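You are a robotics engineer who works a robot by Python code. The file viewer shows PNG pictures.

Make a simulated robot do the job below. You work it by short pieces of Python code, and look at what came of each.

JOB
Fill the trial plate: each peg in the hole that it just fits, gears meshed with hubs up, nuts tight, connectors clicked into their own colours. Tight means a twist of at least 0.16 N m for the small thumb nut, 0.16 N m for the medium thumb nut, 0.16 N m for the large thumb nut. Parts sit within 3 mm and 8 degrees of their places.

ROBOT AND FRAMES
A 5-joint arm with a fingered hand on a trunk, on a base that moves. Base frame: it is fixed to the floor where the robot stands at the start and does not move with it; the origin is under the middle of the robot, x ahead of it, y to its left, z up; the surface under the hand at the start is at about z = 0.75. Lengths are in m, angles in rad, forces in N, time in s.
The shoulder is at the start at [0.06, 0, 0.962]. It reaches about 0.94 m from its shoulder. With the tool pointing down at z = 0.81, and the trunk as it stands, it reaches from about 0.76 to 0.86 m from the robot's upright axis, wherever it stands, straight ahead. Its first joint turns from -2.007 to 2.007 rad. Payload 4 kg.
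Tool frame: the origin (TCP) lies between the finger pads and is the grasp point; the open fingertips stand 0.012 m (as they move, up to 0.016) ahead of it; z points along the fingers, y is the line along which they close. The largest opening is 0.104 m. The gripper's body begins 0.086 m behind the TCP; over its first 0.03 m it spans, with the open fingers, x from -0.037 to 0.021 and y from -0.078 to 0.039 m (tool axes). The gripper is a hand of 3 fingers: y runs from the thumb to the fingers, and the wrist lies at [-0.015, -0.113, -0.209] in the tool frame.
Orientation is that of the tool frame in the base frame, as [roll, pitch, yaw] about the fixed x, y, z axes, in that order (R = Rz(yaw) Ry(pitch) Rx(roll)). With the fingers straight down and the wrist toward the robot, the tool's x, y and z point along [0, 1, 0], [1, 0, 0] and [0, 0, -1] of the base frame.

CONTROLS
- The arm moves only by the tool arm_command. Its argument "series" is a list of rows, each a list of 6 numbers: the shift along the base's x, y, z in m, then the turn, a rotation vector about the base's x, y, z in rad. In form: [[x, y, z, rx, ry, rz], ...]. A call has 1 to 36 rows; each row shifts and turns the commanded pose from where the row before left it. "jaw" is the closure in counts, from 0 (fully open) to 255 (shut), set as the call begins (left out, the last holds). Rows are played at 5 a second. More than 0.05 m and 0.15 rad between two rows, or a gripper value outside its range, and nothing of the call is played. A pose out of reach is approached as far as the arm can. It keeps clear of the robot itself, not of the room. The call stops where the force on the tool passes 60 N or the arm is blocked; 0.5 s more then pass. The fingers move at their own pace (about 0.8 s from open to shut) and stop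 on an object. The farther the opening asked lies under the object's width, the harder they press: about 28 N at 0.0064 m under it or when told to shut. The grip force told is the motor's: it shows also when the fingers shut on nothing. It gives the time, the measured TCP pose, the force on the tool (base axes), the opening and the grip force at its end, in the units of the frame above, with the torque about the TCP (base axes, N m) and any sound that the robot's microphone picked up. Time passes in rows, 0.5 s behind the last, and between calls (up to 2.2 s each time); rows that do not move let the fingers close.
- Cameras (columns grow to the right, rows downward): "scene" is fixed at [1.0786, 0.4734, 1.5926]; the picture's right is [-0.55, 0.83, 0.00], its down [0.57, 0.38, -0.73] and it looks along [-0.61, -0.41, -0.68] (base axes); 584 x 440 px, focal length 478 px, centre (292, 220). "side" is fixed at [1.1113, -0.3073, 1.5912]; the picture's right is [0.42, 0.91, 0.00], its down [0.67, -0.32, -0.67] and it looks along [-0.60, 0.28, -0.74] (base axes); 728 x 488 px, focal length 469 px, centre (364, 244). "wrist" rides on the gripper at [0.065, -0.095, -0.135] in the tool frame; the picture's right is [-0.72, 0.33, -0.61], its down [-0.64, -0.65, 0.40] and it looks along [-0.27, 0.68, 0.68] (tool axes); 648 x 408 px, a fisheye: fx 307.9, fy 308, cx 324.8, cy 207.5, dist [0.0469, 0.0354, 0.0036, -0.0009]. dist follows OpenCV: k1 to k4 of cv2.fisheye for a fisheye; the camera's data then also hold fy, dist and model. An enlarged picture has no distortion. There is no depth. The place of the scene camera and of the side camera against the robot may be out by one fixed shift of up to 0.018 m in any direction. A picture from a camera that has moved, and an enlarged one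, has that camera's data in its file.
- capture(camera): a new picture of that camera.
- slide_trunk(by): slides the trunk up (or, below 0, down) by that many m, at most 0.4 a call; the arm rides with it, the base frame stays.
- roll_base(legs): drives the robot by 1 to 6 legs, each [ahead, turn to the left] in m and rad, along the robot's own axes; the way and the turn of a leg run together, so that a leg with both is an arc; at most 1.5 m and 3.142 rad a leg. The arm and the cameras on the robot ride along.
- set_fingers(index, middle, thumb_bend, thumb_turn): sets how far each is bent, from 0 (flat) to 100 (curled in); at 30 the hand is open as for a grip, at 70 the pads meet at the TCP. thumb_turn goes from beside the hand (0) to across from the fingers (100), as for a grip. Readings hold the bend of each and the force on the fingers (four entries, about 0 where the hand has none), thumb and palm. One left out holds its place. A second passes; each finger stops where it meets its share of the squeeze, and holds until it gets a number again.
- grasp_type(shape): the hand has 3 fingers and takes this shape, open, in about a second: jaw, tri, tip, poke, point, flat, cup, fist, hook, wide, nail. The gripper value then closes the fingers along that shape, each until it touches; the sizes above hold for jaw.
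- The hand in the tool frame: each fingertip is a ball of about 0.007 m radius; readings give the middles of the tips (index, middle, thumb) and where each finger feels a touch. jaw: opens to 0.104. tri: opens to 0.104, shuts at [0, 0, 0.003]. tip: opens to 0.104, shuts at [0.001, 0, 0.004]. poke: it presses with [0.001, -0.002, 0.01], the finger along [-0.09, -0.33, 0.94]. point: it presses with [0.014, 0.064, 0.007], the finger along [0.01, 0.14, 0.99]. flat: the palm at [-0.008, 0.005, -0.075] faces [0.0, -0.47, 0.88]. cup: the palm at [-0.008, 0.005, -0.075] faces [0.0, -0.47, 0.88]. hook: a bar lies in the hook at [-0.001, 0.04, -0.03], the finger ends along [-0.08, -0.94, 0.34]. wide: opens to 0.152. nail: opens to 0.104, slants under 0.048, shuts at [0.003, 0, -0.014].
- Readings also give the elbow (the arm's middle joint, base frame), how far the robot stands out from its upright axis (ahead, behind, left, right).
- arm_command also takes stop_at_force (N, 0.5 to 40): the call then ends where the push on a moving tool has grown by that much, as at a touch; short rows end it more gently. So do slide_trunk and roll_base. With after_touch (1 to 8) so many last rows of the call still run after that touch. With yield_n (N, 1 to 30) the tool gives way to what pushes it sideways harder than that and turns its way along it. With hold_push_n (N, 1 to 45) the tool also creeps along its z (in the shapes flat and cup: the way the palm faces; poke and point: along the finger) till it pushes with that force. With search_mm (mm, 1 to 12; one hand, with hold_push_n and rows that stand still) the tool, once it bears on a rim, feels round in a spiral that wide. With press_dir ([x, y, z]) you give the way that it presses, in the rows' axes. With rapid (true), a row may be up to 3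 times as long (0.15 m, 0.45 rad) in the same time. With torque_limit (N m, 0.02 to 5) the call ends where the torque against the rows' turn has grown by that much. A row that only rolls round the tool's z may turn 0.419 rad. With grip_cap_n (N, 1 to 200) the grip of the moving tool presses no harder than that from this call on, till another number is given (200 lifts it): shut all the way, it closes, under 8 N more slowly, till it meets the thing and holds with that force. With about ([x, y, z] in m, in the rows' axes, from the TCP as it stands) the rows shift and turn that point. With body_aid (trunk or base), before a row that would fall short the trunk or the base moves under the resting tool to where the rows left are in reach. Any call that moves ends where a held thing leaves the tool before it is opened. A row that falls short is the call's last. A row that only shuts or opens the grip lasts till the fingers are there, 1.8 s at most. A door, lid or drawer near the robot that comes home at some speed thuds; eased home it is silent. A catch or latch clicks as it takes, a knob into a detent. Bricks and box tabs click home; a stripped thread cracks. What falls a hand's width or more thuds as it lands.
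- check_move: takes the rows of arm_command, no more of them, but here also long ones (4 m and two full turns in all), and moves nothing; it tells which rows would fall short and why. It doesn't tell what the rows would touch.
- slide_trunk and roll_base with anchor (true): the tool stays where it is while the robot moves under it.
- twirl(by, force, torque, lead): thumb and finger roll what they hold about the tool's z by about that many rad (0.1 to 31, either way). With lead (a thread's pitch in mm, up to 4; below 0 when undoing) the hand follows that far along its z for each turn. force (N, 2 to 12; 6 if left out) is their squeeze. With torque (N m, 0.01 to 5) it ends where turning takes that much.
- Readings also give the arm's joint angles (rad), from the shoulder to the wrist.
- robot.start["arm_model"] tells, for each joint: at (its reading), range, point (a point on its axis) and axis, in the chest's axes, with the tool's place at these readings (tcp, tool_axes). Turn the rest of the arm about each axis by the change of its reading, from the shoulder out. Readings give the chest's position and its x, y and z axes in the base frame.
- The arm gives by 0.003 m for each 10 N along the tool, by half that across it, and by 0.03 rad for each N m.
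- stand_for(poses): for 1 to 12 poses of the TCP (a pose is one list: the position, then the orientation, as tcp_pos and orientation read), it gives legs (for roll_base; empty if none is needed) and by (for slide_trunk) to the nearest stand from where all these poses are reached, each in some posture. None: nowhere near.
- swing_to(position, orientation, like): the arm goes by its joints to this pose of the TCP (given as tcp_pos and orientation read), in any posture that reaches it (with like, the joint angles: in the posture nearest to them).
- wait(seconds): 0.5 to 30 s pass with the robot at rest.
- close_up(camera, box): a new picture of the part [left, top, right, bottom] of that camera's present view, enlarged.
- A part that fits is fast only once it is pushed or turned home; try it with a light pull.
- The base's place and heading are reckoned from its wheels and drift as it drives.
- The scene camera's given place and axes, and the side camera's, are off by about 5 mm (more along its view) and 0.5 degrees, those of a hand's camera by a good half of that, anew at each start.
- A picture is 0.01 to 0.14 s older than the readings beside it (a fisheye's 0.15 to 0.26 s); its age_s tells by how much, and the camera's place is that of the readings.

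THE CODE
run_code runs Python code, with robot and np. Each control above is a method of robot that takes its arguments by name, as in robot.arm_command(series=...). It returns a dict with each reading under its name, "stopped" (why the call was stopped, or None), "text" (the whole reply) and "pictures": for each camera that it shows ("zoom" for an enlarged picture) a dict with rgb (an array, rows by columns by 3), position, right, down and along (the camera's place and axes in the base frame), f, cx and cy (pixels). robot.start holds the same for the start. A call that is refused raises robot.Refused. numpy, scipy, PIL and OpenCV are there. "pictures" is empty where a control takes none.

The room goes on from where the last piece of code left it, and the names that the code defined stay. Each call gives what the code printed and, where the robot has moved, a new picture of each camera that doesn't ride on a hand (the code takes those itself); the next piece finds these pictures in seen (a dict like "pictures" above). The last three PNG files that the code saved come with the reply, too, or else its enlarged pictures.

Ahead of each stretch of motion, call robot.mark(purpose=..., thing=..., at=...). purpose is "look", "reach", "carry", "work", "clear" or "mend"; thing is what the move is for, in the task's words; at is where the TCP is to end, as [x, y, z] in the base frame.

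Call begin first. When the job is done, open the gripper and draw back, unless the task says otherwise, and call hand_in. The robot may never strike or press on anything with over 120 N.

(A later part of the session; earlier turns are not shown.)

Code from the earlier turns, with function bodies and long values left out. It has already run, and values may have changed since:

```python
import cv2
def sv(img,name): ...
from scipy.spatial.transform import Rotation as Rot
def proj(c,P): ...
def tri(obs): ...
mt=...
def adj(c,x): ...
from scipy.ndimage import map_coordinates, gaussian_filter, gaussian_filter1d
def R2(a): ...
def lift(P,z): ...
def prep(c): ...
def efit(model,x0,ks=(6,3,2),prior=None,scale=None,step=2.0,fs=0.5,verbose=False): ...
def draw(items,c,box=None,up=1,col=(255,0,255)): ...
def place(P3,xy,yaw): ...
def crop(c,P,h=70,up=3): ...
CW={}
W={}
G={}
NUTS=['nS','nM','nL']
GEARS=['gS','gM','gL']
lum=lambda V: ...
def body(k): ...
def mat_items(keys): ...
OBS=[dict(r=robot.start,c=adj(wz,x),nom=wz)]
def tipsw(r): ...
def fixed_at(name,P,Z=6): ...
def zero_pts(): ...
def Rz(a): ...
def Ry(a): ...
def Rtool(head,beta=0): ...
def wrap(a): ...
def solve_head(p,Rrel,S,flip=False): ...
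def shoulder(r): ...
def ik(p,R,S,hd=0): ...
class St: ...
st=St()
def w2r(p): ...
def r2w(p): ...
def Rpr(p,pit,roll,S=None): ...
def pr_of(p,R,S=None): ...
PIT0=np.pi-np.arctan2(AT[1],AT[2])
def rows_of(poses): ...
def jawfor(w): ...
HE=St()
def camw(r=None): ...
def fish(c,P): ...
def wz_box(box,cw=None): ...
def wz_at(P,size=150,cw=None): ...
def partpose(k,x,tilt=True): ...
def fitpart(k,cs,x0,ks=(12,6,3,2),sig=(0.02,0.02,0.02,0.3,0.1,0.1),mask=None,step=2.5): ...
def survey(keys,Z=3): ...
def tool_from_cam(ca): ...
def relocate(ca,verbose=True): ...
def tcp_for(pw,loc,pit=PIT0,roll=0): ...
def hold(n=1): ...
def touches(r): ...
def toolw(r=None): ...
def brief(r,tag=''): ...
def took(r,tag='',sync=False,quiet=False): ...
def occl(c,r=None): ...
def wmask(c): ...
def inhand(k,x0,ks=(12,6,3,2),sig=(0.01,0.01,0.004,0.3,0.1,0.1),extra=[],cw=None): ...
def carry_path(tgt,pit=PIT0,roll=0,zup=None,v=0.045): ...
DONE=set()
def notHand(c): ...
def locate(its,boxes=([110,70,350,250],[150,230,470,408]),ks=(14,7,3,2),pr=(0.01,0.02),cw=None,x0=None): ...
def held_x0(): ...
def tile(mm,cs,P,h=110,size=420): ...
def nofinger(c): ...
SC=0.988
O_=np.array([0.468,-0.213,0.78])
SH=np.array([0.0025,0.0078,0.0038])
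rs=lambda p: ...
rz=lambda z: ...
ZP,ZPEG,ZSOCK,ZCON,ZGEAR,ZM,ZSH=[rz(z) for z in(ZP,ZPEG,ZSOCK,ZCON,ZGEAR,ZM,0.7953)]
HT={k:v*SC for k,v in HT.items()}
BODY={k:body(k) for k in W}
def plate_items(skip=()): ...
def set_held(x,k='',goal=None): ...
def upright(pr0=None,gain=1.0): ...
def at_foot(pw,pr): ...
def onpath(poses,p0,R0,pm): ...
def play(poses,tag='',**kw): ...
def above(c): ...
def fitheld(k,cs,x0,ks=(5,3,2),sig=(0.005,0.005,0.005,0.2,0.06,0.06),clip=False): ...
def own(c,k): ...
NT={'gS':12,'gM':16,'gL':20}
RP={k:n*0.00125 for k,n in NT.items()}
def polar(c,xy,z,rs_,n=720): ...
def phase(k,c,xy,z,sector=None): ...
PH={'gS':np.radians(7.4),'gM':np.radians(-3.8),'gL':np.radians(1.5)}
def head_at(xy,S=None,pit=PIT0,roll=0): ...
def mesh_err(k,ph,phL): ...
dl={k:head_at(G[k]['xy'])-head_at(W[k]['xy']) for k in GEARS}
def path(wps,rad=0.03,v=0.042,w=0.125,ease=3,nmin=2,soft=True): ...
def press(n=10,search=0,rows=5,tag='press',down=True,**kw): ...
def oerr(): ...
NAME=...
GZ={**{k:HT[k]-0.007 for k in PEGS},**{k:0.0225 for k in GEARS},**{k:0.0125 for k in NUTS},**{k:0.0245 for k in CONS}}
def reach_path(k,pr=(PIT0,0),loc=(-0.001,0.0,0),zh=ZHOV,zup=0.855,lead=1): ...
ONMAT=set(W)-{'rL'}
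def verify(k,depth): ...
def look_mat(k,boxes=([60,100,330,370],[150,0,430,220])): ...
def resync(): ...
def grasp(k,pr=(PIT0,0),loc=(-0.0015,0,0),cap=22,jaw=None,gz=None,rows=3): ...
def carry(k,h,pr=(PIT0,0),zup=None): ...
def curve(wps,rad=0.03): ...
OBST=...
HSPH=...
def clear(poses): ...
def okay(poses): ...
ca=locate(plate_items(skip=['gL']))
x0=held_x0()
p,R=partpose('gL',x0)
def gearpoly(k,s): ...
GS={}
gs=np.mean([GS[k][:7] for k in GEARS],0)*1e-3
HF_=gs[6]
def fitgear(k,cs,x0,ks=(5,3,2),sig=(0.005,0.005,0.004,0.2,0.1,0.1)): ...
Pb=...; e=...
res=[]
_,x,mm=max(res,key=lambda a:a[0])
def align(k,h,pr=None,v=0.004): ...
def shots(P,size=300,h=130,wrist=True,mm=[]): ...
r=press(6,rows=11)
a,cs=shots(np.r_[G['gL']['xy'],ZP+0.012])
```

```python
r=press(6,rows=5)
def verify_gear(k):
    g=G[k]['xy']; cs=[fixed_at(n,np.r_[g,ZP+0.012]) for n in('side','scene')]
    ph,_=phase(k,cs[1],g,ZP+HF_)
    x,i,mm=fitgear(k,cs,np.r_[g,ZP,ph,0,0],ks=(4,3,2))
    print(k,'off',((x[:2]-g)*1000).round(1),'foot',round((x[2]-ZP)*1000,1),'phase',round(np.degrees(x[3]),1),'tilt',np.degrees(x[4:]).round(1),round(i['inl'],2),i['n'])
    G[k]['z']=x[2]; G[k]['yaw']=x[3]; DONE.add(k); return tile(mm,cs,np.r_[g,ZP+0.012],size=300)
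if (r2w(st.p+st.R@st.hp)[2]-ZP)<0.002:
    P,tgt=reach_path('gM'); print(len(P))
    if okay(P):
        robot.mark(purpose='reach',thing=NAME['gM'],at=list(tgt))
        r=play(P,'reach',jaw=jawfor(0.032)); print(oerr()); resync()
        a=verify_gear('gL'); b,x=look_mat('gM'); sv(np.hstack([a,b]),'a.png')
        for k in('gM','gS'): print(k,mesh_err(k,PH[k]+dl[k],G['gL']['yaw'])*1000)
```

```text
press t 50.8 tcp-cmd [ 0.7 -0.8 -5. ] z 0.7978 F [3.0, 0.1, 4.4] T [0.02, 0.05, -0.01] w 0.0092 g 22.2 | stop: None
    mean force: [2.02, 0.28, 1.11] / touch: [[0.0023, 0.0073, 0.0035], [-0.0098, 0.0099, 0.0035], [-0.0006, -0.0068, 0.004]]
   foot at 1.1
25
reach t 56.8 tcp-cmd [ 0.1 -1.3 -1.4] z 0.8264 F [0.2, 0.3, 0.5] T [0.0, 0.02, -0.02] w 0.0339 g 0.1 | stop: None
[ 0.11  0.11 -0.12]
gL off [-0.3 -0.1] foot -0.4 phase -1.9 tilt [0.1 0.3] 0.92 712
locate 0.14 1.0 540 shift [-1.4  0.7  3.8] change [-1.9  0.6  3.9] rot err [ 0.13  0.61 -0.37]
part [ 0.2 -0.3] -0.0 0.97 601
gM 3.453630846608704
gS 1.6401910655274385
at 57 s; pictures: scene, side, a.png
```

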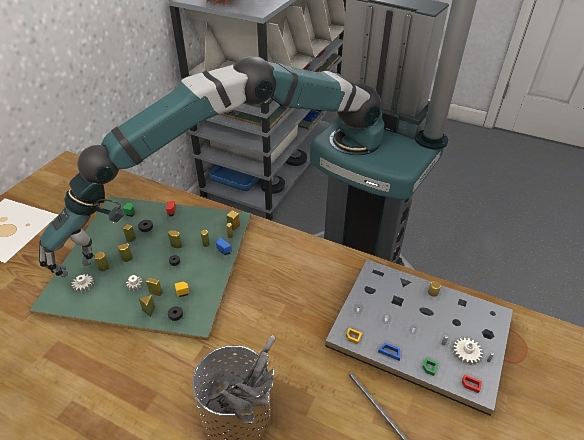

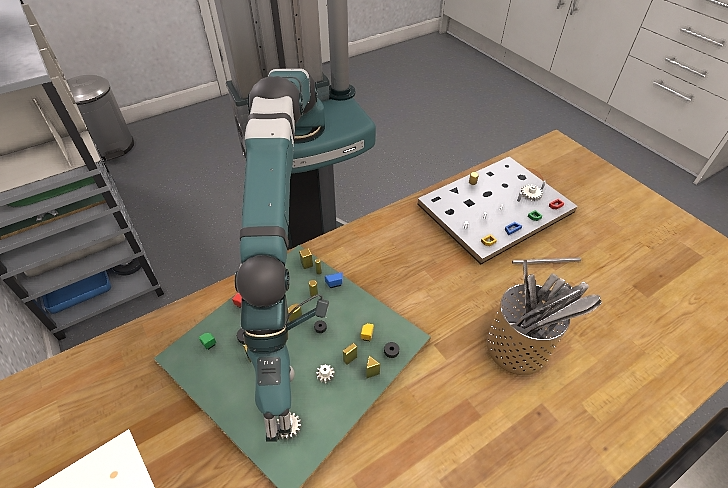

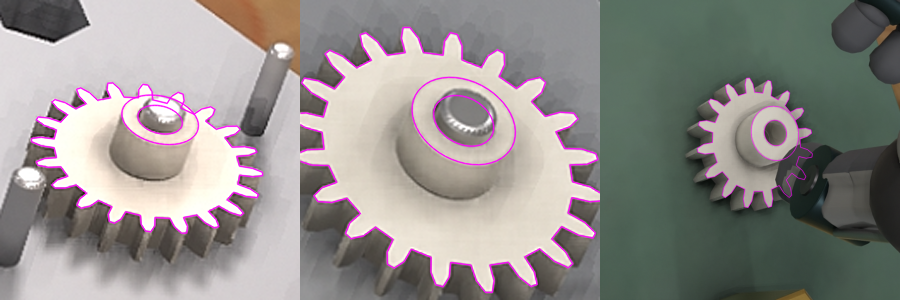

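```python
def look_plate(k,skip=None):
    ca=locate(plate_items(skip=[k] if skip is None else skip)); relocate(ca); OBS.append(dict(r=st.r,c=ca,cmd=(st.p.copy(),st.R.copy()))); return ca
def held_gear(k,first=True,ca=None):
    x0=held_x0(); cs=([wz_box([215,185,385,365],ca)] if ca else [])+[fixed_at(n,x0[:3]+[0,0,0.01]) for n in('side','scene')]
    res=[]; pitch=2*np.pi/NT[k]
    for ph in ([0,pitch/3,-pitch/3] if first else [0]):
        x,i,mm=fitgear(k,cs,x0+[0,0,0,ph,0,0],ks=(10,6,4,3,2) if first else (5,3,2)); res.append((i['inl']*i['n'],x,mm,i))
    _,x,mm,i=max(res,key=lambda a:a[0]); x[3]=x0[3]+(x[3]-x0[3]+pitch/2)%pitch-pitch/2
    print('fit',round(i['inl'],2),i['n'],'turned',round(np.degrees(x[3]-x0[3]),1),end=' '); set_held(x,goal=G[k]['xy'])
    if k!='gL': print('mesh error mm',round(mesh_err(k,x[3],G['gL']['yaw'])*1000,2))
    return x,tile(mm,cs,x[:3]+[0,0,0.005],h=130,size=330)
if grasp('gM',cap=10) and carry('gM',ZSH-ZP+0.005):
    ca=look_plate('gM'); x,im=held_gear('gM',ca=ca); sv(im,'a.png')
```

```text
down t 57.9 tcp-cmd [ 0.5 -0.6 -3.3] z 0.783 F [0.3, -1.3, 1.6] T [-0.03, -0.02, -0.02] w 0.0339 g 0.1 | stop: None
    touch: [-, [-0.0095, 0.0215, 0.0115], -]
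close t 59.4 tcp-cmd [ 0.2 -0.5 -3.4] z 0.7829 F [0.3, -0.1, 1.1] T [0.0, 0.0, -0.02] w 0.0162 g 4.5 | stop: None
    mean force: [0.39, -0.19, 2.06] / touch: [[0.0041, 0.0093, 0.0054], [-0.0067, 0.0084, 0.0031], [-0.0007, -0.0087, 0.0031]]
   tips [[0.0056, 0.0134, 0.0035], [-0.0106, 0.0124, 0.0031], [-0.0003, -0.0143, 0.0029]] ff [2.5, 0.7, 0.0, 0.0, 3.3, 0.0] bend [66.0, 66.0, 63.0, 100.0]
held [-1.5  0.  22.5] tilt [0. 0.] yaw -3.8 
carry t 64.7 tcp-cmd [ 0.  -2.1 -3.4] z 0.8268 F [0.0, -0.5, 0.1] T [-0.01, 0.02, 0.03] w 0.0112 g 7.0 | stop: None
    touch: [[0.0037, 0.0079, 0.0039], [-0.0077, 0.0076, 0.0036], [-0.0008, -0.0084, 0.0031]]
   tips [[0.0061, 0.0114, 0.0038], [-0.011, 0.012, 0.004], [0.0019, -0.0139, 0.0029]] ff [4.5, 2.4, 0.0, 0.0, 5.6, 0.0] bend [67.0, 67.0, 65.0, 100.0]
locate 0.24 0.96 1182 shift [1.3 0.5 3.7] change [ 2.8 -0.2 -0.1] rot err [-0.22  0.5  -0.6 ]
fit 0.84 669 turned 5.3 held [-2.8  0.2 23.3] tilt [0.4 0.9] yaw 69.0 ('off', array([-1.7, -0.5]), 'h', np.float64(29.5))
mesh error mm -2.5
at 65 s; pictures: scene, side, a.png
```

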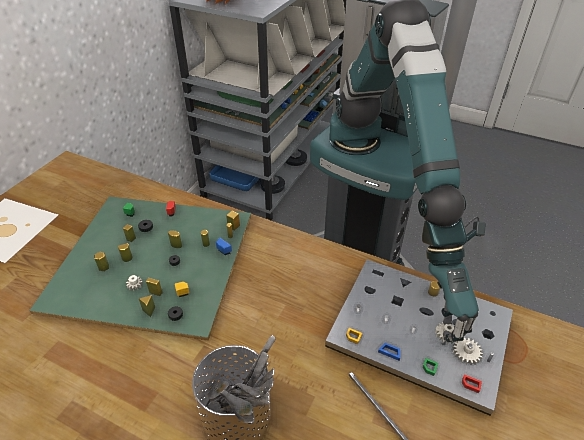

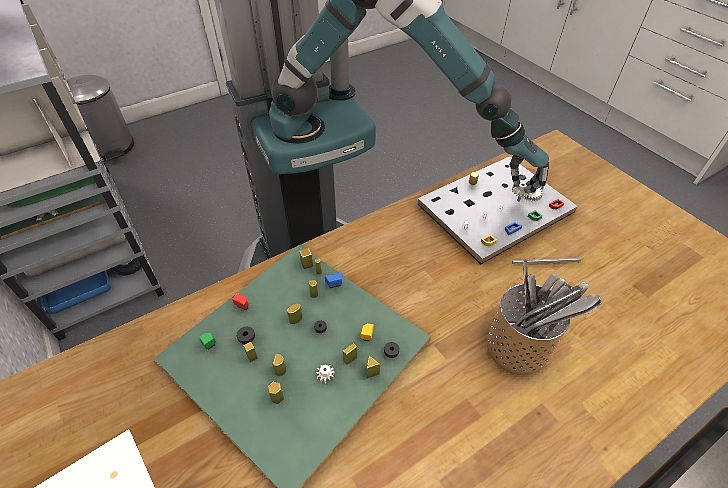

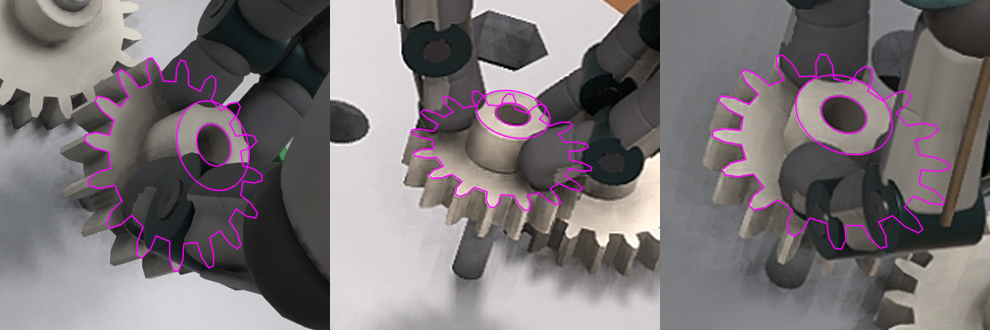

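```python
def sink(k,hs,tag='sink',**kw):
    h0=r2w(st.p+st.R@st.hp)[2]-ZP
    return play([(st.p+[0,0,h/1000-h0],st.R) for h in hs],tag,**kw)
k='gM'; pr=upright(); 
robot.mark(purpose='work',thing=NAME[k],at=list(at_foot(np.r_[G[k]['xy'],ZP],pr)[0]))
P=path([(at_foot(np.r_[G[k]['xy'],ZSH+0.002],pr)[0],)+pr],v=0.003,w=0.04,ease=1,soft=False)
P+=[at_foot(np.r_[G[k]['xy'],ZP+h/1000],pr) for h in(26.5,25,23.5,21.5,19,16,13.5,12.2,12,12)]
r=play(P,'on shaft',stop_at_force=8); touches(r)
x,im=held_gear(k,first=False); sv(im,'a.png')
```

```text
on shaft t 67.3 tcp-cmd [ 0.4 -0.7 -1.7] z 0.8109 F [-1.3, 0.4, -0.8] T [-0.03, 0.02, 0.0] w 0.0112 g 6.8 | stop: None
    touch: [[0.0034, 0.0077, 0.004], [-0.0077, 0.0085, 0.0039], [-0.0009, -0.0076, 0.0039]]
   tips [[0.0061, 0.0114, 0.0038], [-0.011, 0.012, 0.004], [-0.0002, -0.0144, 0.0037]] ff [4.5, 2.9, 0.1, 0.0, 6.6, 0.0] bend [67.0, 66.0, 65.0, 100.0]
fit 0.88 386 turned 2.3 held [-2.8  0.4 23.1] tilt [0.9 1.5] yaw 72.5 ('off', array([0.1, 0.1]), 'h', np.float64(12.2))
mesh error mm -1.27
at 67 s; pictures: scene, side, a.png
```

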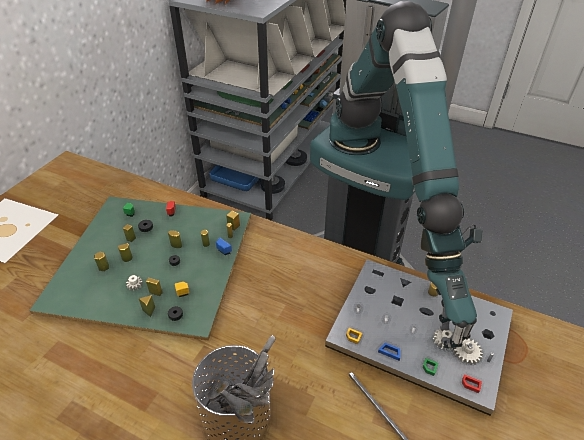

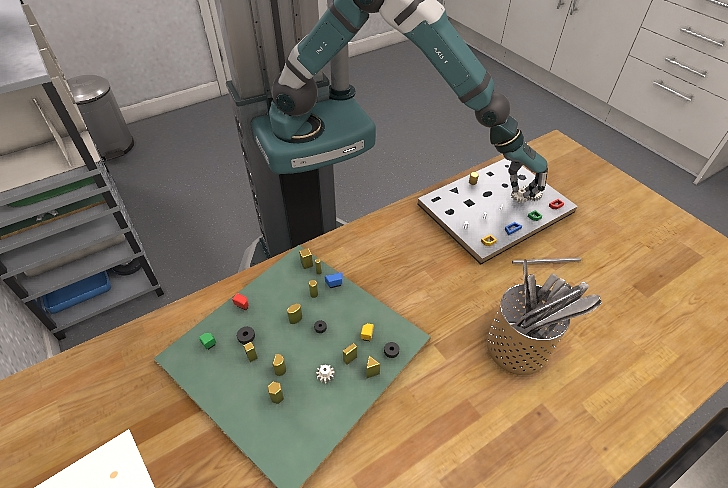

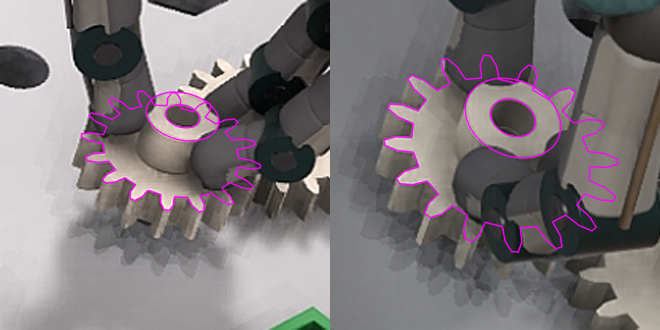

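```python
def twist_sink(k,ddeg,hs,force=6):
    pit,roll=pr_of(st.p,st.R); grip=np.array([st.hp[0],st.hp[1],0.003]); q=r2w(st.p+st.R@grip); h0=r2w(st.p+st.R@st.hp)[2]-ZP; P=[]
    for f,h in hs:
        pr=(pit,roll-np.radians(ddeg)*f/0.8); p=tcp_for(q+[0,0,h/1000-h0],grip,*pr); P.append((p,Rpr(p,*pr)))
    return play(P,'mesh',stop_at_force=force)
r=twist_sink(k,3.0,[(0.5,12),(1,11.6),(1,10.8),(1,9.5),(1,8),(0.8,6),(0.5,4),(0.3,2),(0.3,0.7),(0.3,-0.3)]); touches(r)
x,im=held_gear(k,first=False); sv(im,'a.png')
```

```text
mesh t 69.7 tcp-cmd [ 0.7 -1.1 -3.5] z 0.7965 F [-0.3, -0.9, 1.1] T [0.0, 0.02, 0.01] w 0.0113 g 7.0 | stop: None
    touch: [[0.0034, 0.0075, 0.0049], [-0.0086, 0.0078, 0.0041], [-0.0012, -0.0081, 0.0034]]
   tips [[0.0061, 0.0114, 0.0038], [-0.011, 0.012, 0.004], [-0.0002, -0.0144, 0.0037]] ff [4.2, 3.2, 0.0, 0.0, 6.8, 0.0] bend [67.0, 66.0, 65.0, 100.0]
fit 0.85 383 turned 0.5 held [-2.8  0.6 23.1] tilt [0.3 0.2] yaw 74.0 ('off', array([0.4, 0.1]), 'h', np.float64(-0.3))
mesh error mm -0.74
at 70 s; pictures: scene, side, a.png
```

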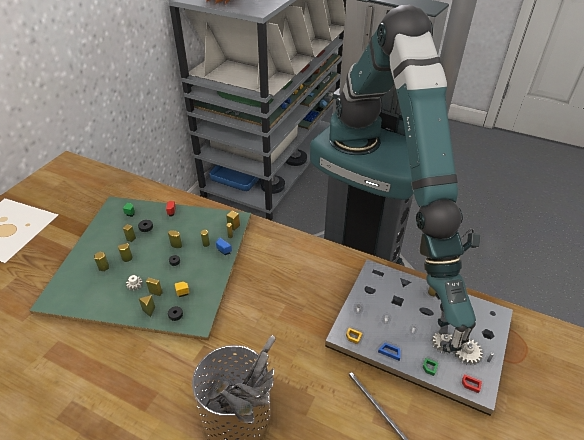

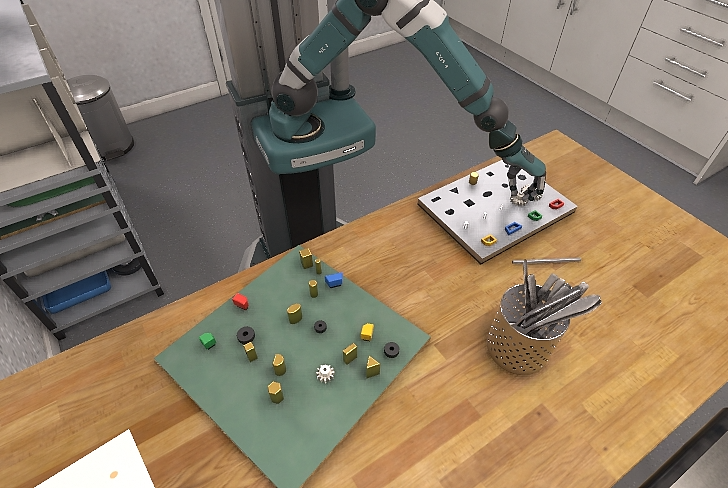

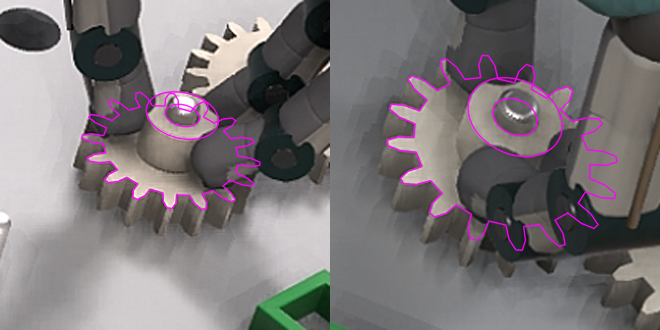

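```python
def reach(k,width,pr=(PIT0,0),**kw):
    P,tgt=reach_path(k,pr,**kw)
    if not okay(P): raise RuntimeError('path')
    robot.mark(purpose='reach',thing=NAME[k],at=list(tgt))
    r=play(P,'reach',jaw=jawfor(width)); resync(); return r
def found(k,x,tol=0.0015): 
    ok=np.linalg.norm(x[:2]-W[k]['xy'])<tol and st.loc['inl']>0.8 and st.pinl>0.75
    if not ok: print('NOT AS EXPECTED')
    return ok
def look_mat(k,boxes=([60,100,330,370],[150,0,430,220])):
    ca=locate(mat_items([q for q in ONMAT]),boxes=boxes); relocate(ca); OBS.append(dict(r=st.r,c=ca,cmd=(st.p.copy(),st.R.copy())))
    c=wz_at(np.r_[W[k]['xy'],ZM+HT[k]/2],110,ca)
    x,i,mm=fitpart(k,[c],np.r_[W[k]['xy'],ZM,W[k]['yaw'],0,0],ks=(8,4,2),sig=(.01,.01,1e-4,.2,1e-3,1e-3),mask=wmask); st.pinl=i['inl']*(i['n']>60)
    print('part',((x[:2]-W[k]['xy'])*1000).round(1),round(np.degrees(x[3]-W[k]['yaw']),1),round(i['inl'],2),i['n'])
    return cv2.resize(draw(mm,c),(330,330),interpolation=cv2.INTER_AREA),x
reach('gS',0.028); a=verify_gear('gL'); a=verify_gear('gM'); print('mesh',mesh_err('gM',G['gM']['yaw'],G['gL']['yaw'])*1000,'gS pred',mesh_err('gS',PH['gS']+dl['gS'],G['gL']['yaw'])*1000)
b,x=look_mat('gS'); sv(a,'b.png'); sv(b,'a.png')
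if found('gS',x) and grasp('gS',cap=12,gz=0.023) and carry('gS',ZSH-ZP+0.005):
    ca=look_plate('gS'); x,im=held_gear('gS',ca=ca); sv(im,'a.png')
```

```text
reach t 74.8 tcp-cmd [-0.5 -1.9 -4.3] z 0.8274 F [-0.8, -0.1, -1.1] T [-0.03, 0.03, 0.0] w 0.0299 g 0.1 | stop: None
gL off [0.1 0.3] foot -0.4 phase 0.9 tilt [0.1 0.3] 0.92 719
gM off [0.4 0.2] foot -0.4 phase 6.5 tilt [0.1 0.3] 0.95 612
mesh 0.4937416785760467 gS pred 2.896942829290048
locate 0.26 0.92 714 shift [-0.6  1.2 -0.2] change [-1.9  0.7 -3.9] rot err [ 0.2   0.44 -0.52]
part [ 0.3 -0.2] 0.0 0.97 449
down t 75.9 tcp-cmd [-1.2 -1.5  0.9] z 0.7838 F [-0.2, -0.8, 0.3] T [0.0, -0.01, 0.0] w 0.0299 g 0.1 | stop: None
close t 77.4 tcp-cmd [-1.2 -1.5  1.3] z 0.7842 F [-0.1, 0.6, 0.5] T [-0.01, 0.01, 0.0] w 0.0128 g 12.1 | stop: None
    mean force: [-0.08, 0.2, 0.34] / touch: [[0.0029, 0.0079, 0.0022], [-0.0074, 0.0073, 0.0038], [-0.0002, -0.009, 0.001]]
   tips [[0.0062, 0.0126, 0.0044], [-0.0114, 0.0098, 0.0036], [-0.0002, -0.0141, 0.0017]] ff [6.7, 4.3, 0.0, 0.0, 9.5, 0.1] bend [67.0, 68.0, 64.0, 100.0]
held [-1.5  0.  23. ] tilt [0. 0.] yaw 7.4 
carry t 82.3 tcp-cmd [-1.2 -1.1 -0.6] z 0.8261 F [0.4, 0.4, 0.5] T [-0.02, -0.02, -0.02] w 0.0128 g 11.6 | stop: None
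    touch: [[0.0031, 0.0082, 0.0025], [-0.0074, 0.0077, 0.0035], [-0.0003, -0.0089, 0.0018]]
   tips [[0.0062, 0.0126, 0.0044], [-0.0114, 0.0098, 0.0036], [-0.0002, -0.0141, 0.0017]] ff [6.4, 4.3, 0.1, 0.0, 9.2, 0.1] bend [67.0, 68.0, 64.0, 100.0]
locate 0.25 0.86 745 shift [1.9 1.1 0.4] change [ 2.5 -0.   0.7] rot err [-0.19 -0.16 -0.21]
fit 0.8 481 turned -3.8 held [-2.2 -0.8 21.9] tilt [-1.4  0.6] yaw 71.7 ('off', array([-2.5, -1. ]), 'h', np.float64(30.7))
mesh error mm 1.91
at 82 s; pictures: scene, side, b.png, a.png
```

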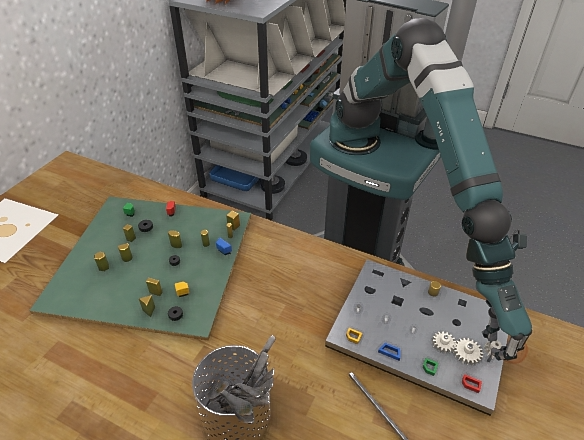

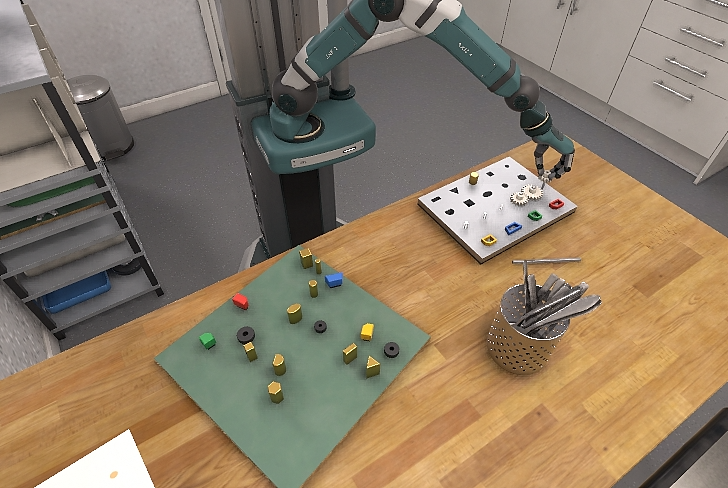

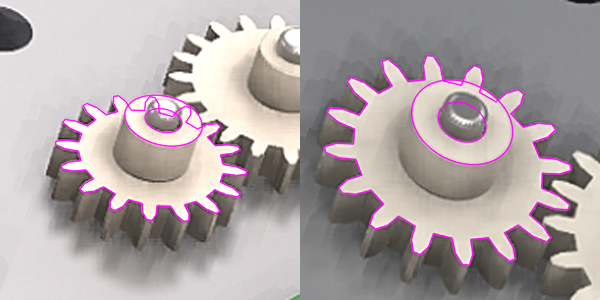

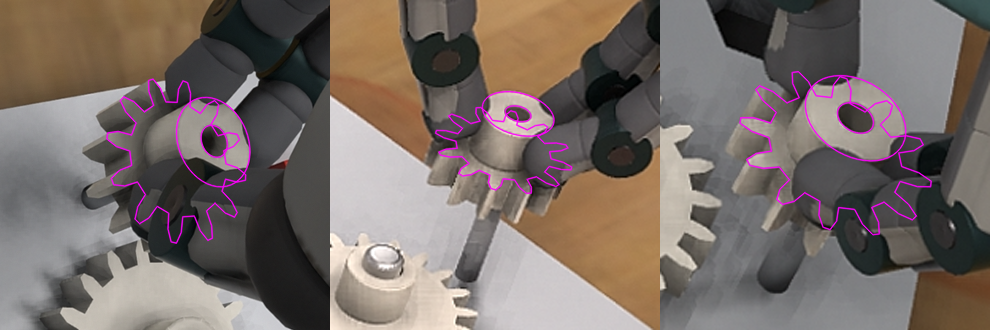

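```python
k='gS'; pr=upright(); print(np.degrees([pr[0]-PIT0,pr[1]]))
robot.mark(purpose='work',thing=NAME[k],at=list(at_foot(np.r_[G[k]['xy'],ZP],pr)[0]))
P=path([(at_foot(np.r_[G[k]['xy'],ZSH+0.002],pr)[0],)+pr],v=0.003,w=0.04,ease=1,soft=False)
P+=[at_foot(np.r_[G[k]['xy'],ZP+h/1000],pr) for h in(26.5,25,23.5,21.5,19,16,13.5,12.2,12,12)]
r=play(P,'on shaft',stop_at_force=8); touches(r)
x,im=held_gear(k,first=False); sv(im,'a.png')
```

```text
[-1.4952  0.7441]
on shaft t 85.0 tcp-cmd [-0.5 -1.1  0.2] z 0.8082 F [-0.6, -0.5, -1.8] T [-0.03, 0.01, 0.02] w 0.0129 g 11.8 | stop: None
    touch: [[0.0035, 0.0074, 0.0033], [-0.0077, 0.0062, 0.0039], [0.0001, -0.0083, 0.0031]]
   tips [[0.0054, 0.0113, 0.0027], [-0.0114, 0.0098, 0.0036], [-0.0002, -0.0141, 0.0017]] ff [6.4, 4.5, 0.1, 0.1, 9.8, 0.0] bend [67.0, 68.0, 64.0, 100.0]
fit 0.89 283 turned 0.6 held [-2.1 -0.6 22.9] tilt [-0.  -0.4] yaw 71.5 ('off', array([0.1, 0.3]), 'h', np.float64(11.1))
mesh error mm 1.86
at 85 s; pictures: scene, side, a.png
```

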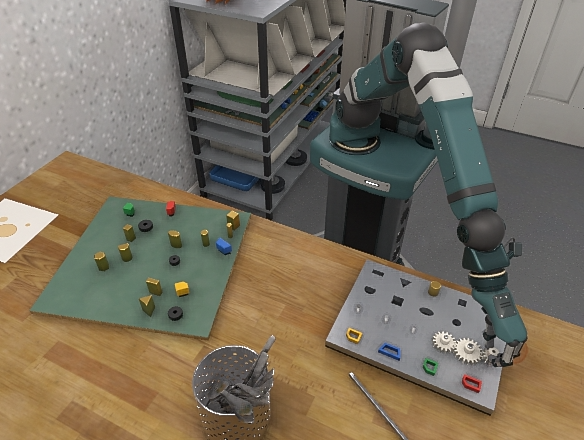

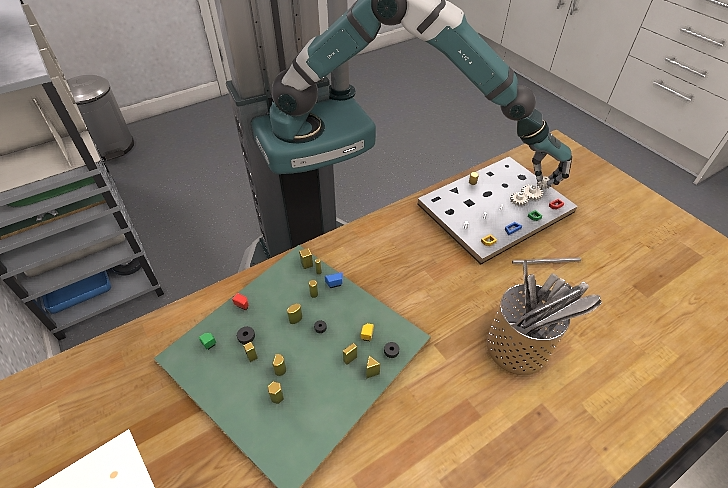

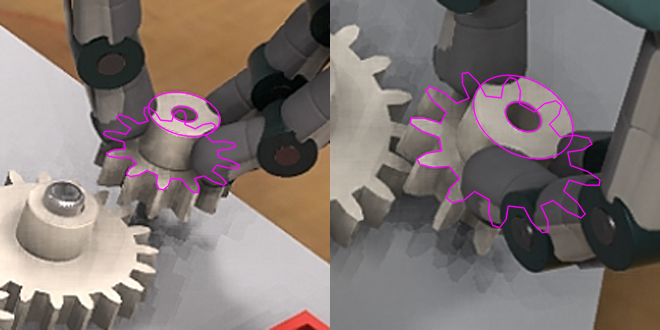

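```python
r=twist_sink(k,-6.5,[(0.35,11.2),(0.7,11.2),(1,11.2),(1,10.7),(1,9.5),(1,8),(0.8,6),(0.5,4),(0.3,2),(0.3,0.7),(0.3,-0.3)]); touches(r)
x,im=held_gear(k,first=False); sv(im,'a.png')
```

```text
mesh t 87.5 tcp-cmd [-0.7 -1.   2.2] z 0.7989 F [0.2, -0.1, -0.1] T [-0.02, -0.02, 0.01] w 0.0129 g 11.9 | stop: None
    touch: [[0.0034, 0.0074, 0.0023], [-0.0074, 0.0074, 0.0042], [0.0004, -0.0087, 0.003]]
   tips [[0.0054, 0.0113, 0.0027], [-0.0114, 0.0098, 0.0036], [-0.0002, -0.0141, 0.0017]] ff [6.0, 4.8, 0.0, 0.0, 10.1, 0.0] bend [67.0, 68.0, 64.0, 100.0]
fit 0.88 276 turned 0.1 held [-2.3 -0.4 21.6] tilt [0.6 0.2] yaw 69.6 ('off', array([-0. ,  0.4]), 'h', np.float64(0.9))
mesh error mm 1.34
at 88 s; pictures: scene, side, a.png
```

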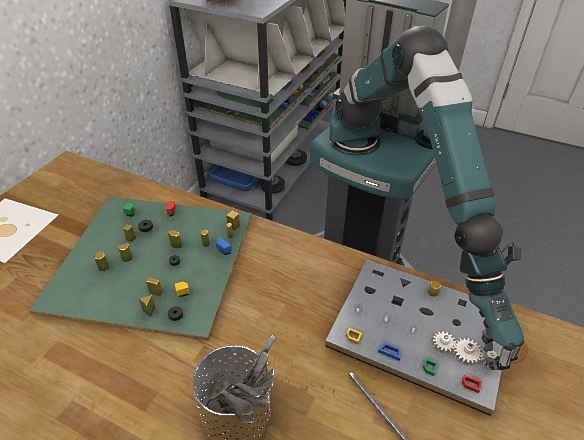

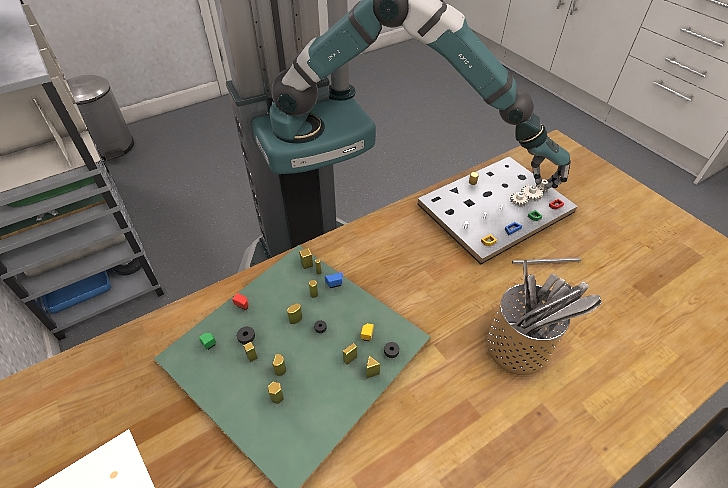

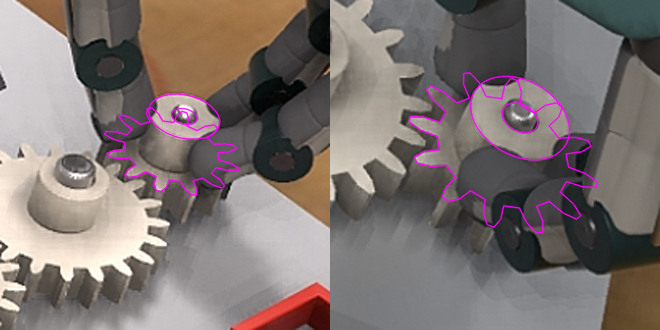

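```python
reach('nM',0.028,zh=0.83)
r=robot.grasp_type(shape='tip'); st.r=r; brief(r,'shape'); touches(r)
a=verify_gear('gL'); a=verify_gear('gS'); print('mesh',mesh_err('gS',G['gS']['yaw'],G['gL']['yaw'])*1000)
b,x=look_mat('nM'); sv(np.hstack([a,cv2.resize(b,(300,300))]),'a.png')
sv(robot.capture(camera='wrist')['pictures']['wrist']['rgb'],'b.png')
```

```text
reach t 92.5 tcp-cmd [-1.2 -1.1  2.1] z 0.8325 F [0.3, 0.5, 0.1] T [-0.01, -0.01, -0.01] w 0.0284 g 0.1 | stop: None
shape t 93.4 tcp-cmd [-1.1 -1.2  0.2] z 0.8327 F [1.2, 0.6, 0.0] T [-0.03, -0.01, 0.0] w 0.095 g 0.2 | stop: None
   tips [[0.0005, 0.0551, 0.0029], [-0.0083, -0.0035, -0.0451], [0.0002, -0.0585, 0.0017]] ff [0.0, 0.0, 0.1, 0.0, 0.1, 0.0] bend [32.0, 91.0, 34.0, 99.0]
gL off [0.3 0.1] foot -0.4 phase 0.1 tilt [0.  0.3] 0.93 717
gS off [-0.2  0. ] foot -0.6 phase 10.6 tilt [0.1 0.5] 0.96 473
mesh 1.2468126403240316
locate 0.26 0.89 100 shift [0.2 1.7 2.1] change [-1.7  0.5  1.7] rot err [ 0.61  0.35 -0.12]
part [ 0.4 -0.3] -0.0 0.74 213
at 97 s; pictures: scene, side, a.png, b.png
```

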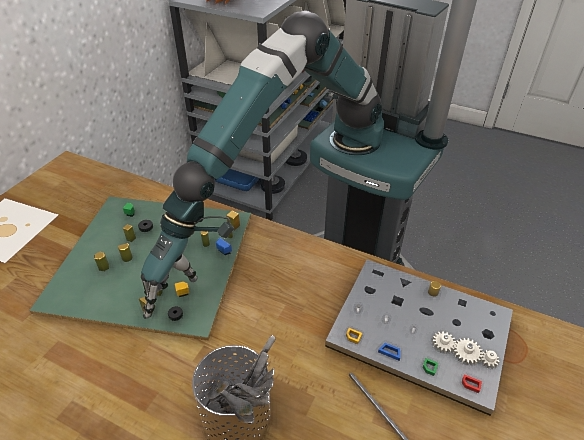

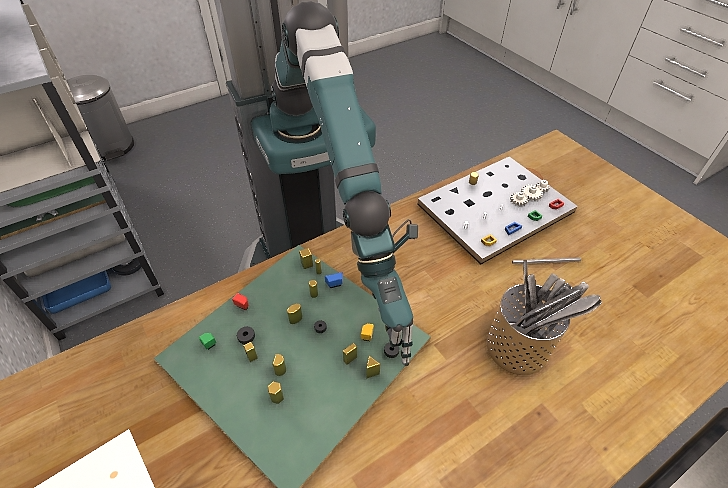

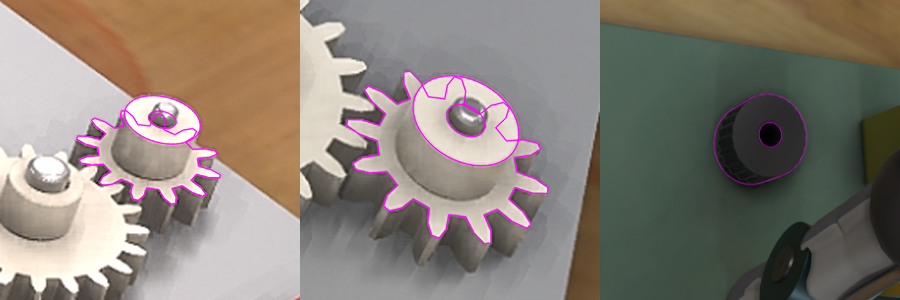

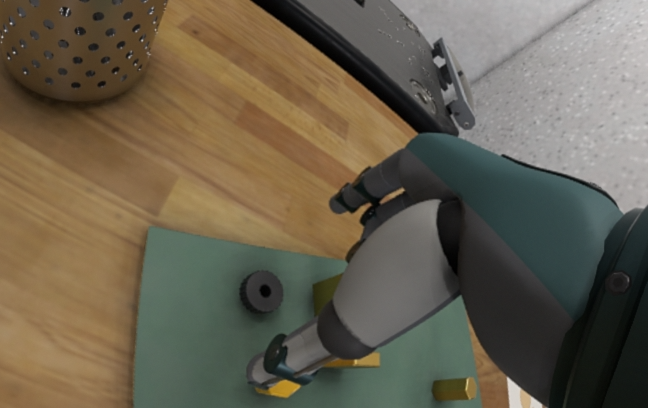

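```python
E=[]
for o in OBS[1:-1]:
    pw,Rw=tool_from_cam(o['c']); E.append(Rot.from_matrix(o['cmd'][1].T@Rw).as_rotvec())
e=np.median(E,0); print(np.degrees(e),np.degrees(np.std(E,0))); Q=Rot.from_rotvec(e).as_matrix()
HE.R=HE.R@Q.T; HE.p=Q@HE.p
mc=[rs(tri([(dict(CW['side_mat'],pos=O_+(CW['side_mat']['pos']-SH-O_)/SC),mt[k][0]),(dict(CW['scene_mat'],pos=O_+(CW['scene_mat']['pos']-SH-O_)/SC),mt[k][1])])[0])[:2] for k in('m1','m2','m3')]
MATP=np.array([mc[0],mc[1],mc[1]+mc[2]-mc[0],mc[2]]); green=lambda V:2*(V[...,1]-V[...,0])
def model(y): return [(CW[n],lift(y.reshape(4,2),ZM),False,green) for n in('side_mat','scene_mat')]
y,i=efit(model,MATP.ravel(),ks=(5,3,2),step=8,scale=1e-3); MATP=y.reshape(4,2); print(MATP,i['med'],i['inl'])
def locate(its,boxes=([110,70,350,250],[150,230,470,408]),ks=(14,7,3,2),pr=(0.01,0.003),cw=None,x0=None,mat=False):
    cw=cw or camw(); cs=[wz_box(b,cw) for b in boxes]
    for c in cs: prep(c)
    vis=[]
    if mat:
        its=list(its)
        for a,b in zip(MATP,np.roll(MATP,-1,0)):
            for f in np.arange(0,1,0.125):
                p,q=a+(b-a)*f,a+(b-a)*(f+0.125); m=MATP.mean(0)-(p+q)/2; its.append((lift(np.array([p,q,(p+q)/2+0.05*m]),ZM),False,green,'edge'))
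    for c in cs:
        for it in its:
            q=it[0].mean(0)
            if np.min((it[0]-c['pos'])@c['R'][2])<0.05: continue
            u,v=proj(c,q)
            if -20<u<c['img'].shape[1]+20 and -20<v<c['img'].shape[0]+20: vis.append((c,it))
    def msk(c,it):
        nh=notHand(c)
        if len(it)<4: return nh
        a,b=proj(c,it[0][:2]); t=(b-a)/np.linalg.norm(b-a)
        return lambda p,n:nh(p,n)&(np.abs((p-a)@[t[1],-t[0]])<0.05)&(np.arange(len(p))%4==0)
    def model(x):
        D={id(c):adj(c,x) for c in cs}
        return [(D[id(c)],)+tuple(it[:3])+(msk(D[id(c)],it),) for c,it in vis]
    x,i=efit(model,np.zeros(6) if x0 is None else x0,ks=ks,step=3,scale=[1e-3]*3+[3e-3]*3,prior=lambda x:np.r_[x[:3]/pr[0],np.tile(x[3:]/pr[1],4)/2])
    ca=adj(cs[0],x); ca=dict(pos=ca['pos'],R=ca['R']); print('locate',round(i['med'],2),round(i['inl'],2),i['n'],end=' ')
    st.dbg=(model(x),cs); st.loc=i
    return ca
def look_mat(k,boxes=([60,130,360,408],[130,0,430,220]),**kw):
    ca=locate(mat_items([q for q in ONMAT]),boxes=boxes,mat=True,**kw); relocate(ca); OBS.append(dict(r=st.r,c=ca,cmd=(st.p.copy(),st.R.copy())))
    c=wz_at(np.r_[W[k]['xy'],ZM+HT[k]/2],110,ca)
    x,i,mm=fitpart(k,[c],np.r_[W[k]['xy'],ZM,W[k]['yaw'],0,0],ks=(8,4,2),sig=(.01,.01,1e-4,.2,1e-3,1e-3),mask=wmask); st.pinl=i['inl']*(i['n']>60)
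    print('part',((x[:2]-W[k]['xy'])*1000).round(1),round(np.degrees(x[3]-W[k]['yaw']),1),round(i['inl'],2),i['n'])
    return cv2.resize(draw(mm,c),(330,330),interpolation=cv2.INTER_AREA),x
b,x=look_mat('nM')
def grasp(k,pr=(PIT0,0),loc=(-0.0015,0,0),cap=12,jaw=None,gz=None,rows=3,lead=0):
    tgt=tcp_for(np.r_[W[k]['xy'],ZM+(gz or GZ[k])],loc,*pr)
    P=hold(lead)+path([(np.r_[tgt[:2],st.p[2]-0.006],)+tuple(pr),(tgt,)+tuple(pr)],rad=0.005,v=0.02,ease=2,soft=False)
    robot.mark(purpose='reach',thing=NAME[k],at=list(tgt))
    r=play(P,'down',**({} if jaw is None else dict(jaw=jaw)))
    if np.linalg.norm(r['contact_force'])>6: print('TOUCH before closing'); return None
    r=play(hold(rows),'close',jaw=255,grip_cap_n=cap); touches(r)
    set_held(np.r_[W[k]['xy'],ZM,W[k]['yaw'],0,0]); ONMAT.discard(k)
    return r
if np.linalg.norm(x[:2]-W['nM']['xy'])<0.001 and st.loc['inl']>0.75:
    r=grasp('nM',loc=(0,-0.0005,0),cap=10,jaw=jawfor(0.044),gz=0.0135,lead=1)
    a,cs=shots(np.r_[W['nM']['xy'],ZM+0.01]); sv(a,'a.png')
```

```text
[ 0.4826 -0.1364  0.3505] [0.2105 0.1454 0.1203]
[[ 0.373  -0.124 ]
 [ 0.5333 -0.4791]
 [ 0.8795 -0.323 ]
 [ 0.7194  0.0317]] 0.1798058969826798 0.8419421487603306
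locate 0.13 0.92 195 shift [0. 1. 2.] change [-0.2 -0.7 -0.1] rot err [-0.01 -0.06  0.03]
part [-0.1  0.1] 0.0 0.76 211
down t 103.3 tcp-cmd [-1.7 -1.7 -0.7] z 0.7749 F [-0.3, 0.1, -0.1] T [-0.02, 0.0, 0.0] w 0.0436 g 0.0 | stop: None
close t 105.2 tcp-cmd [-1.8 -1.7 -0.6] z 0.775 F [0.0, -0.1, 0.5] T [0.02, 0.02, -0.03] w 0.0238 g 9.7 | stop: None
    mean force: [0.14, 0.22, 0.24] / touch: [[-0.0005, 0.0143, 0.0042], -, [-0.0013, -0.0145, 0.0028]]
   tips [[-0.0008, 0.0192, 0.0037], [-0.0089, -0.0026, -0.0551], [0.0, -0.0208, 0.0033]] ff [8.9, 0.1, 0.0, 0.0, 8.9, 0.0] bend [60.0, 98.0, 60.0, 100.0]
held [ 0.  -0.5 13.5] tilt [0. 0.] yaw 0.0
at 105 s; pictures: scene, side, a.png
```

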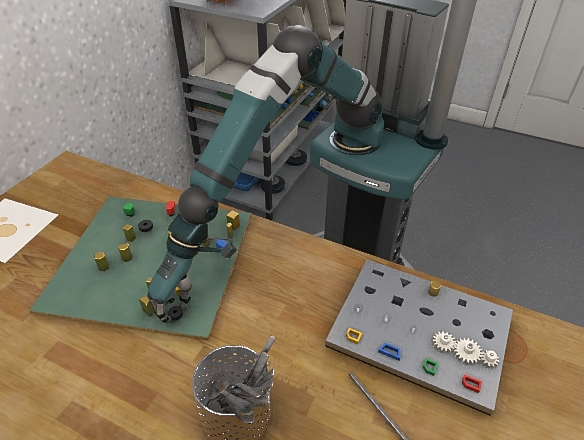

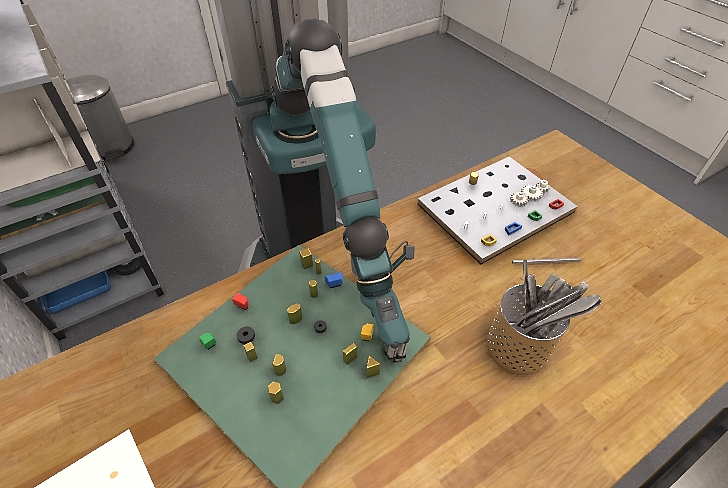

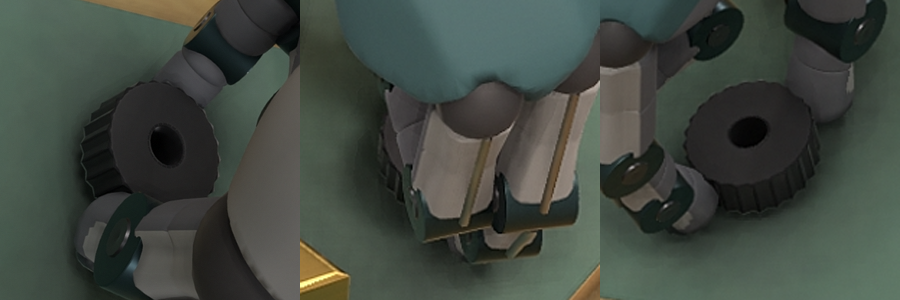

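```python
ZST=ZP+0.0172
r=carry('nM',0.0172+0.006)
ca=look_plate('nM')
ims=[]
for k in NUTS:
    row=[crop(CW[n],np.r_[G[k]['xy'],ZP+0.009],h=34,up=4) for n in('side_plate','scene_plate')]; ims.append(np.vstack(row))
c=wz_at(np.r_[G['nS']['xy'],ZP+0.009],50,ca)
sv(np.hstack(ims+[cv2.resize(c['img'],(544,544))]),'b.png')
x0=held_x0(); cs=[wz_box([215,185,385,365],ca)]+[fixed_at(n,x0[:3]+[0,0,0.01]) for n in('side','scene')]
x,i,mm=fitheld('nM',cs,x0,ks=(8,5,3,2),sig=(.005,.005,.004,.2,.1,.1)); set_held(x,goal=G['nM']['xy']); sv(tile(mm,cs,x[:3]+[0,0,0.003],h=120,size=380),'a.png')
```

```text
carry t 108.7 tcp-cmd [-1.1 -0.2 -0.8] z 0.8115 F [0.3, -0.5, 0.0] T [0.02, -0.04, -0.04] w 0.0245 g 9.5 | stop: None
    touch: [[-0.0001, 0.0134, 0.0044], -, [-0.0007, -0.0151, 0.0036]]
   tips [[0.0002, 0.018, 0.0038], [-0.0091, -0.0021, -0.0578], [0.0006, -0.0209, 0.0036]] ff [9.3, 0.1, 0.0, 0.0, 9.3, 0.0] bend [61.0, 100.0, 60.0, 100.0]
locate 0.27 0.93 1377 shift [1.7 0.6 1.9] change [ 1.6 -0.4 -0.1] rot err [-0.05  0.21 -0.03]
fit 0.72 0.59 329 held [-0.7 -1.4 13.1] tilt [-2.6  1.3] yaw 40.5 ('off', array([-2. , -0.7]), 'h', np.float64(23.7))
at 109 s; pictures: scene, side, b.png, a.png
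```

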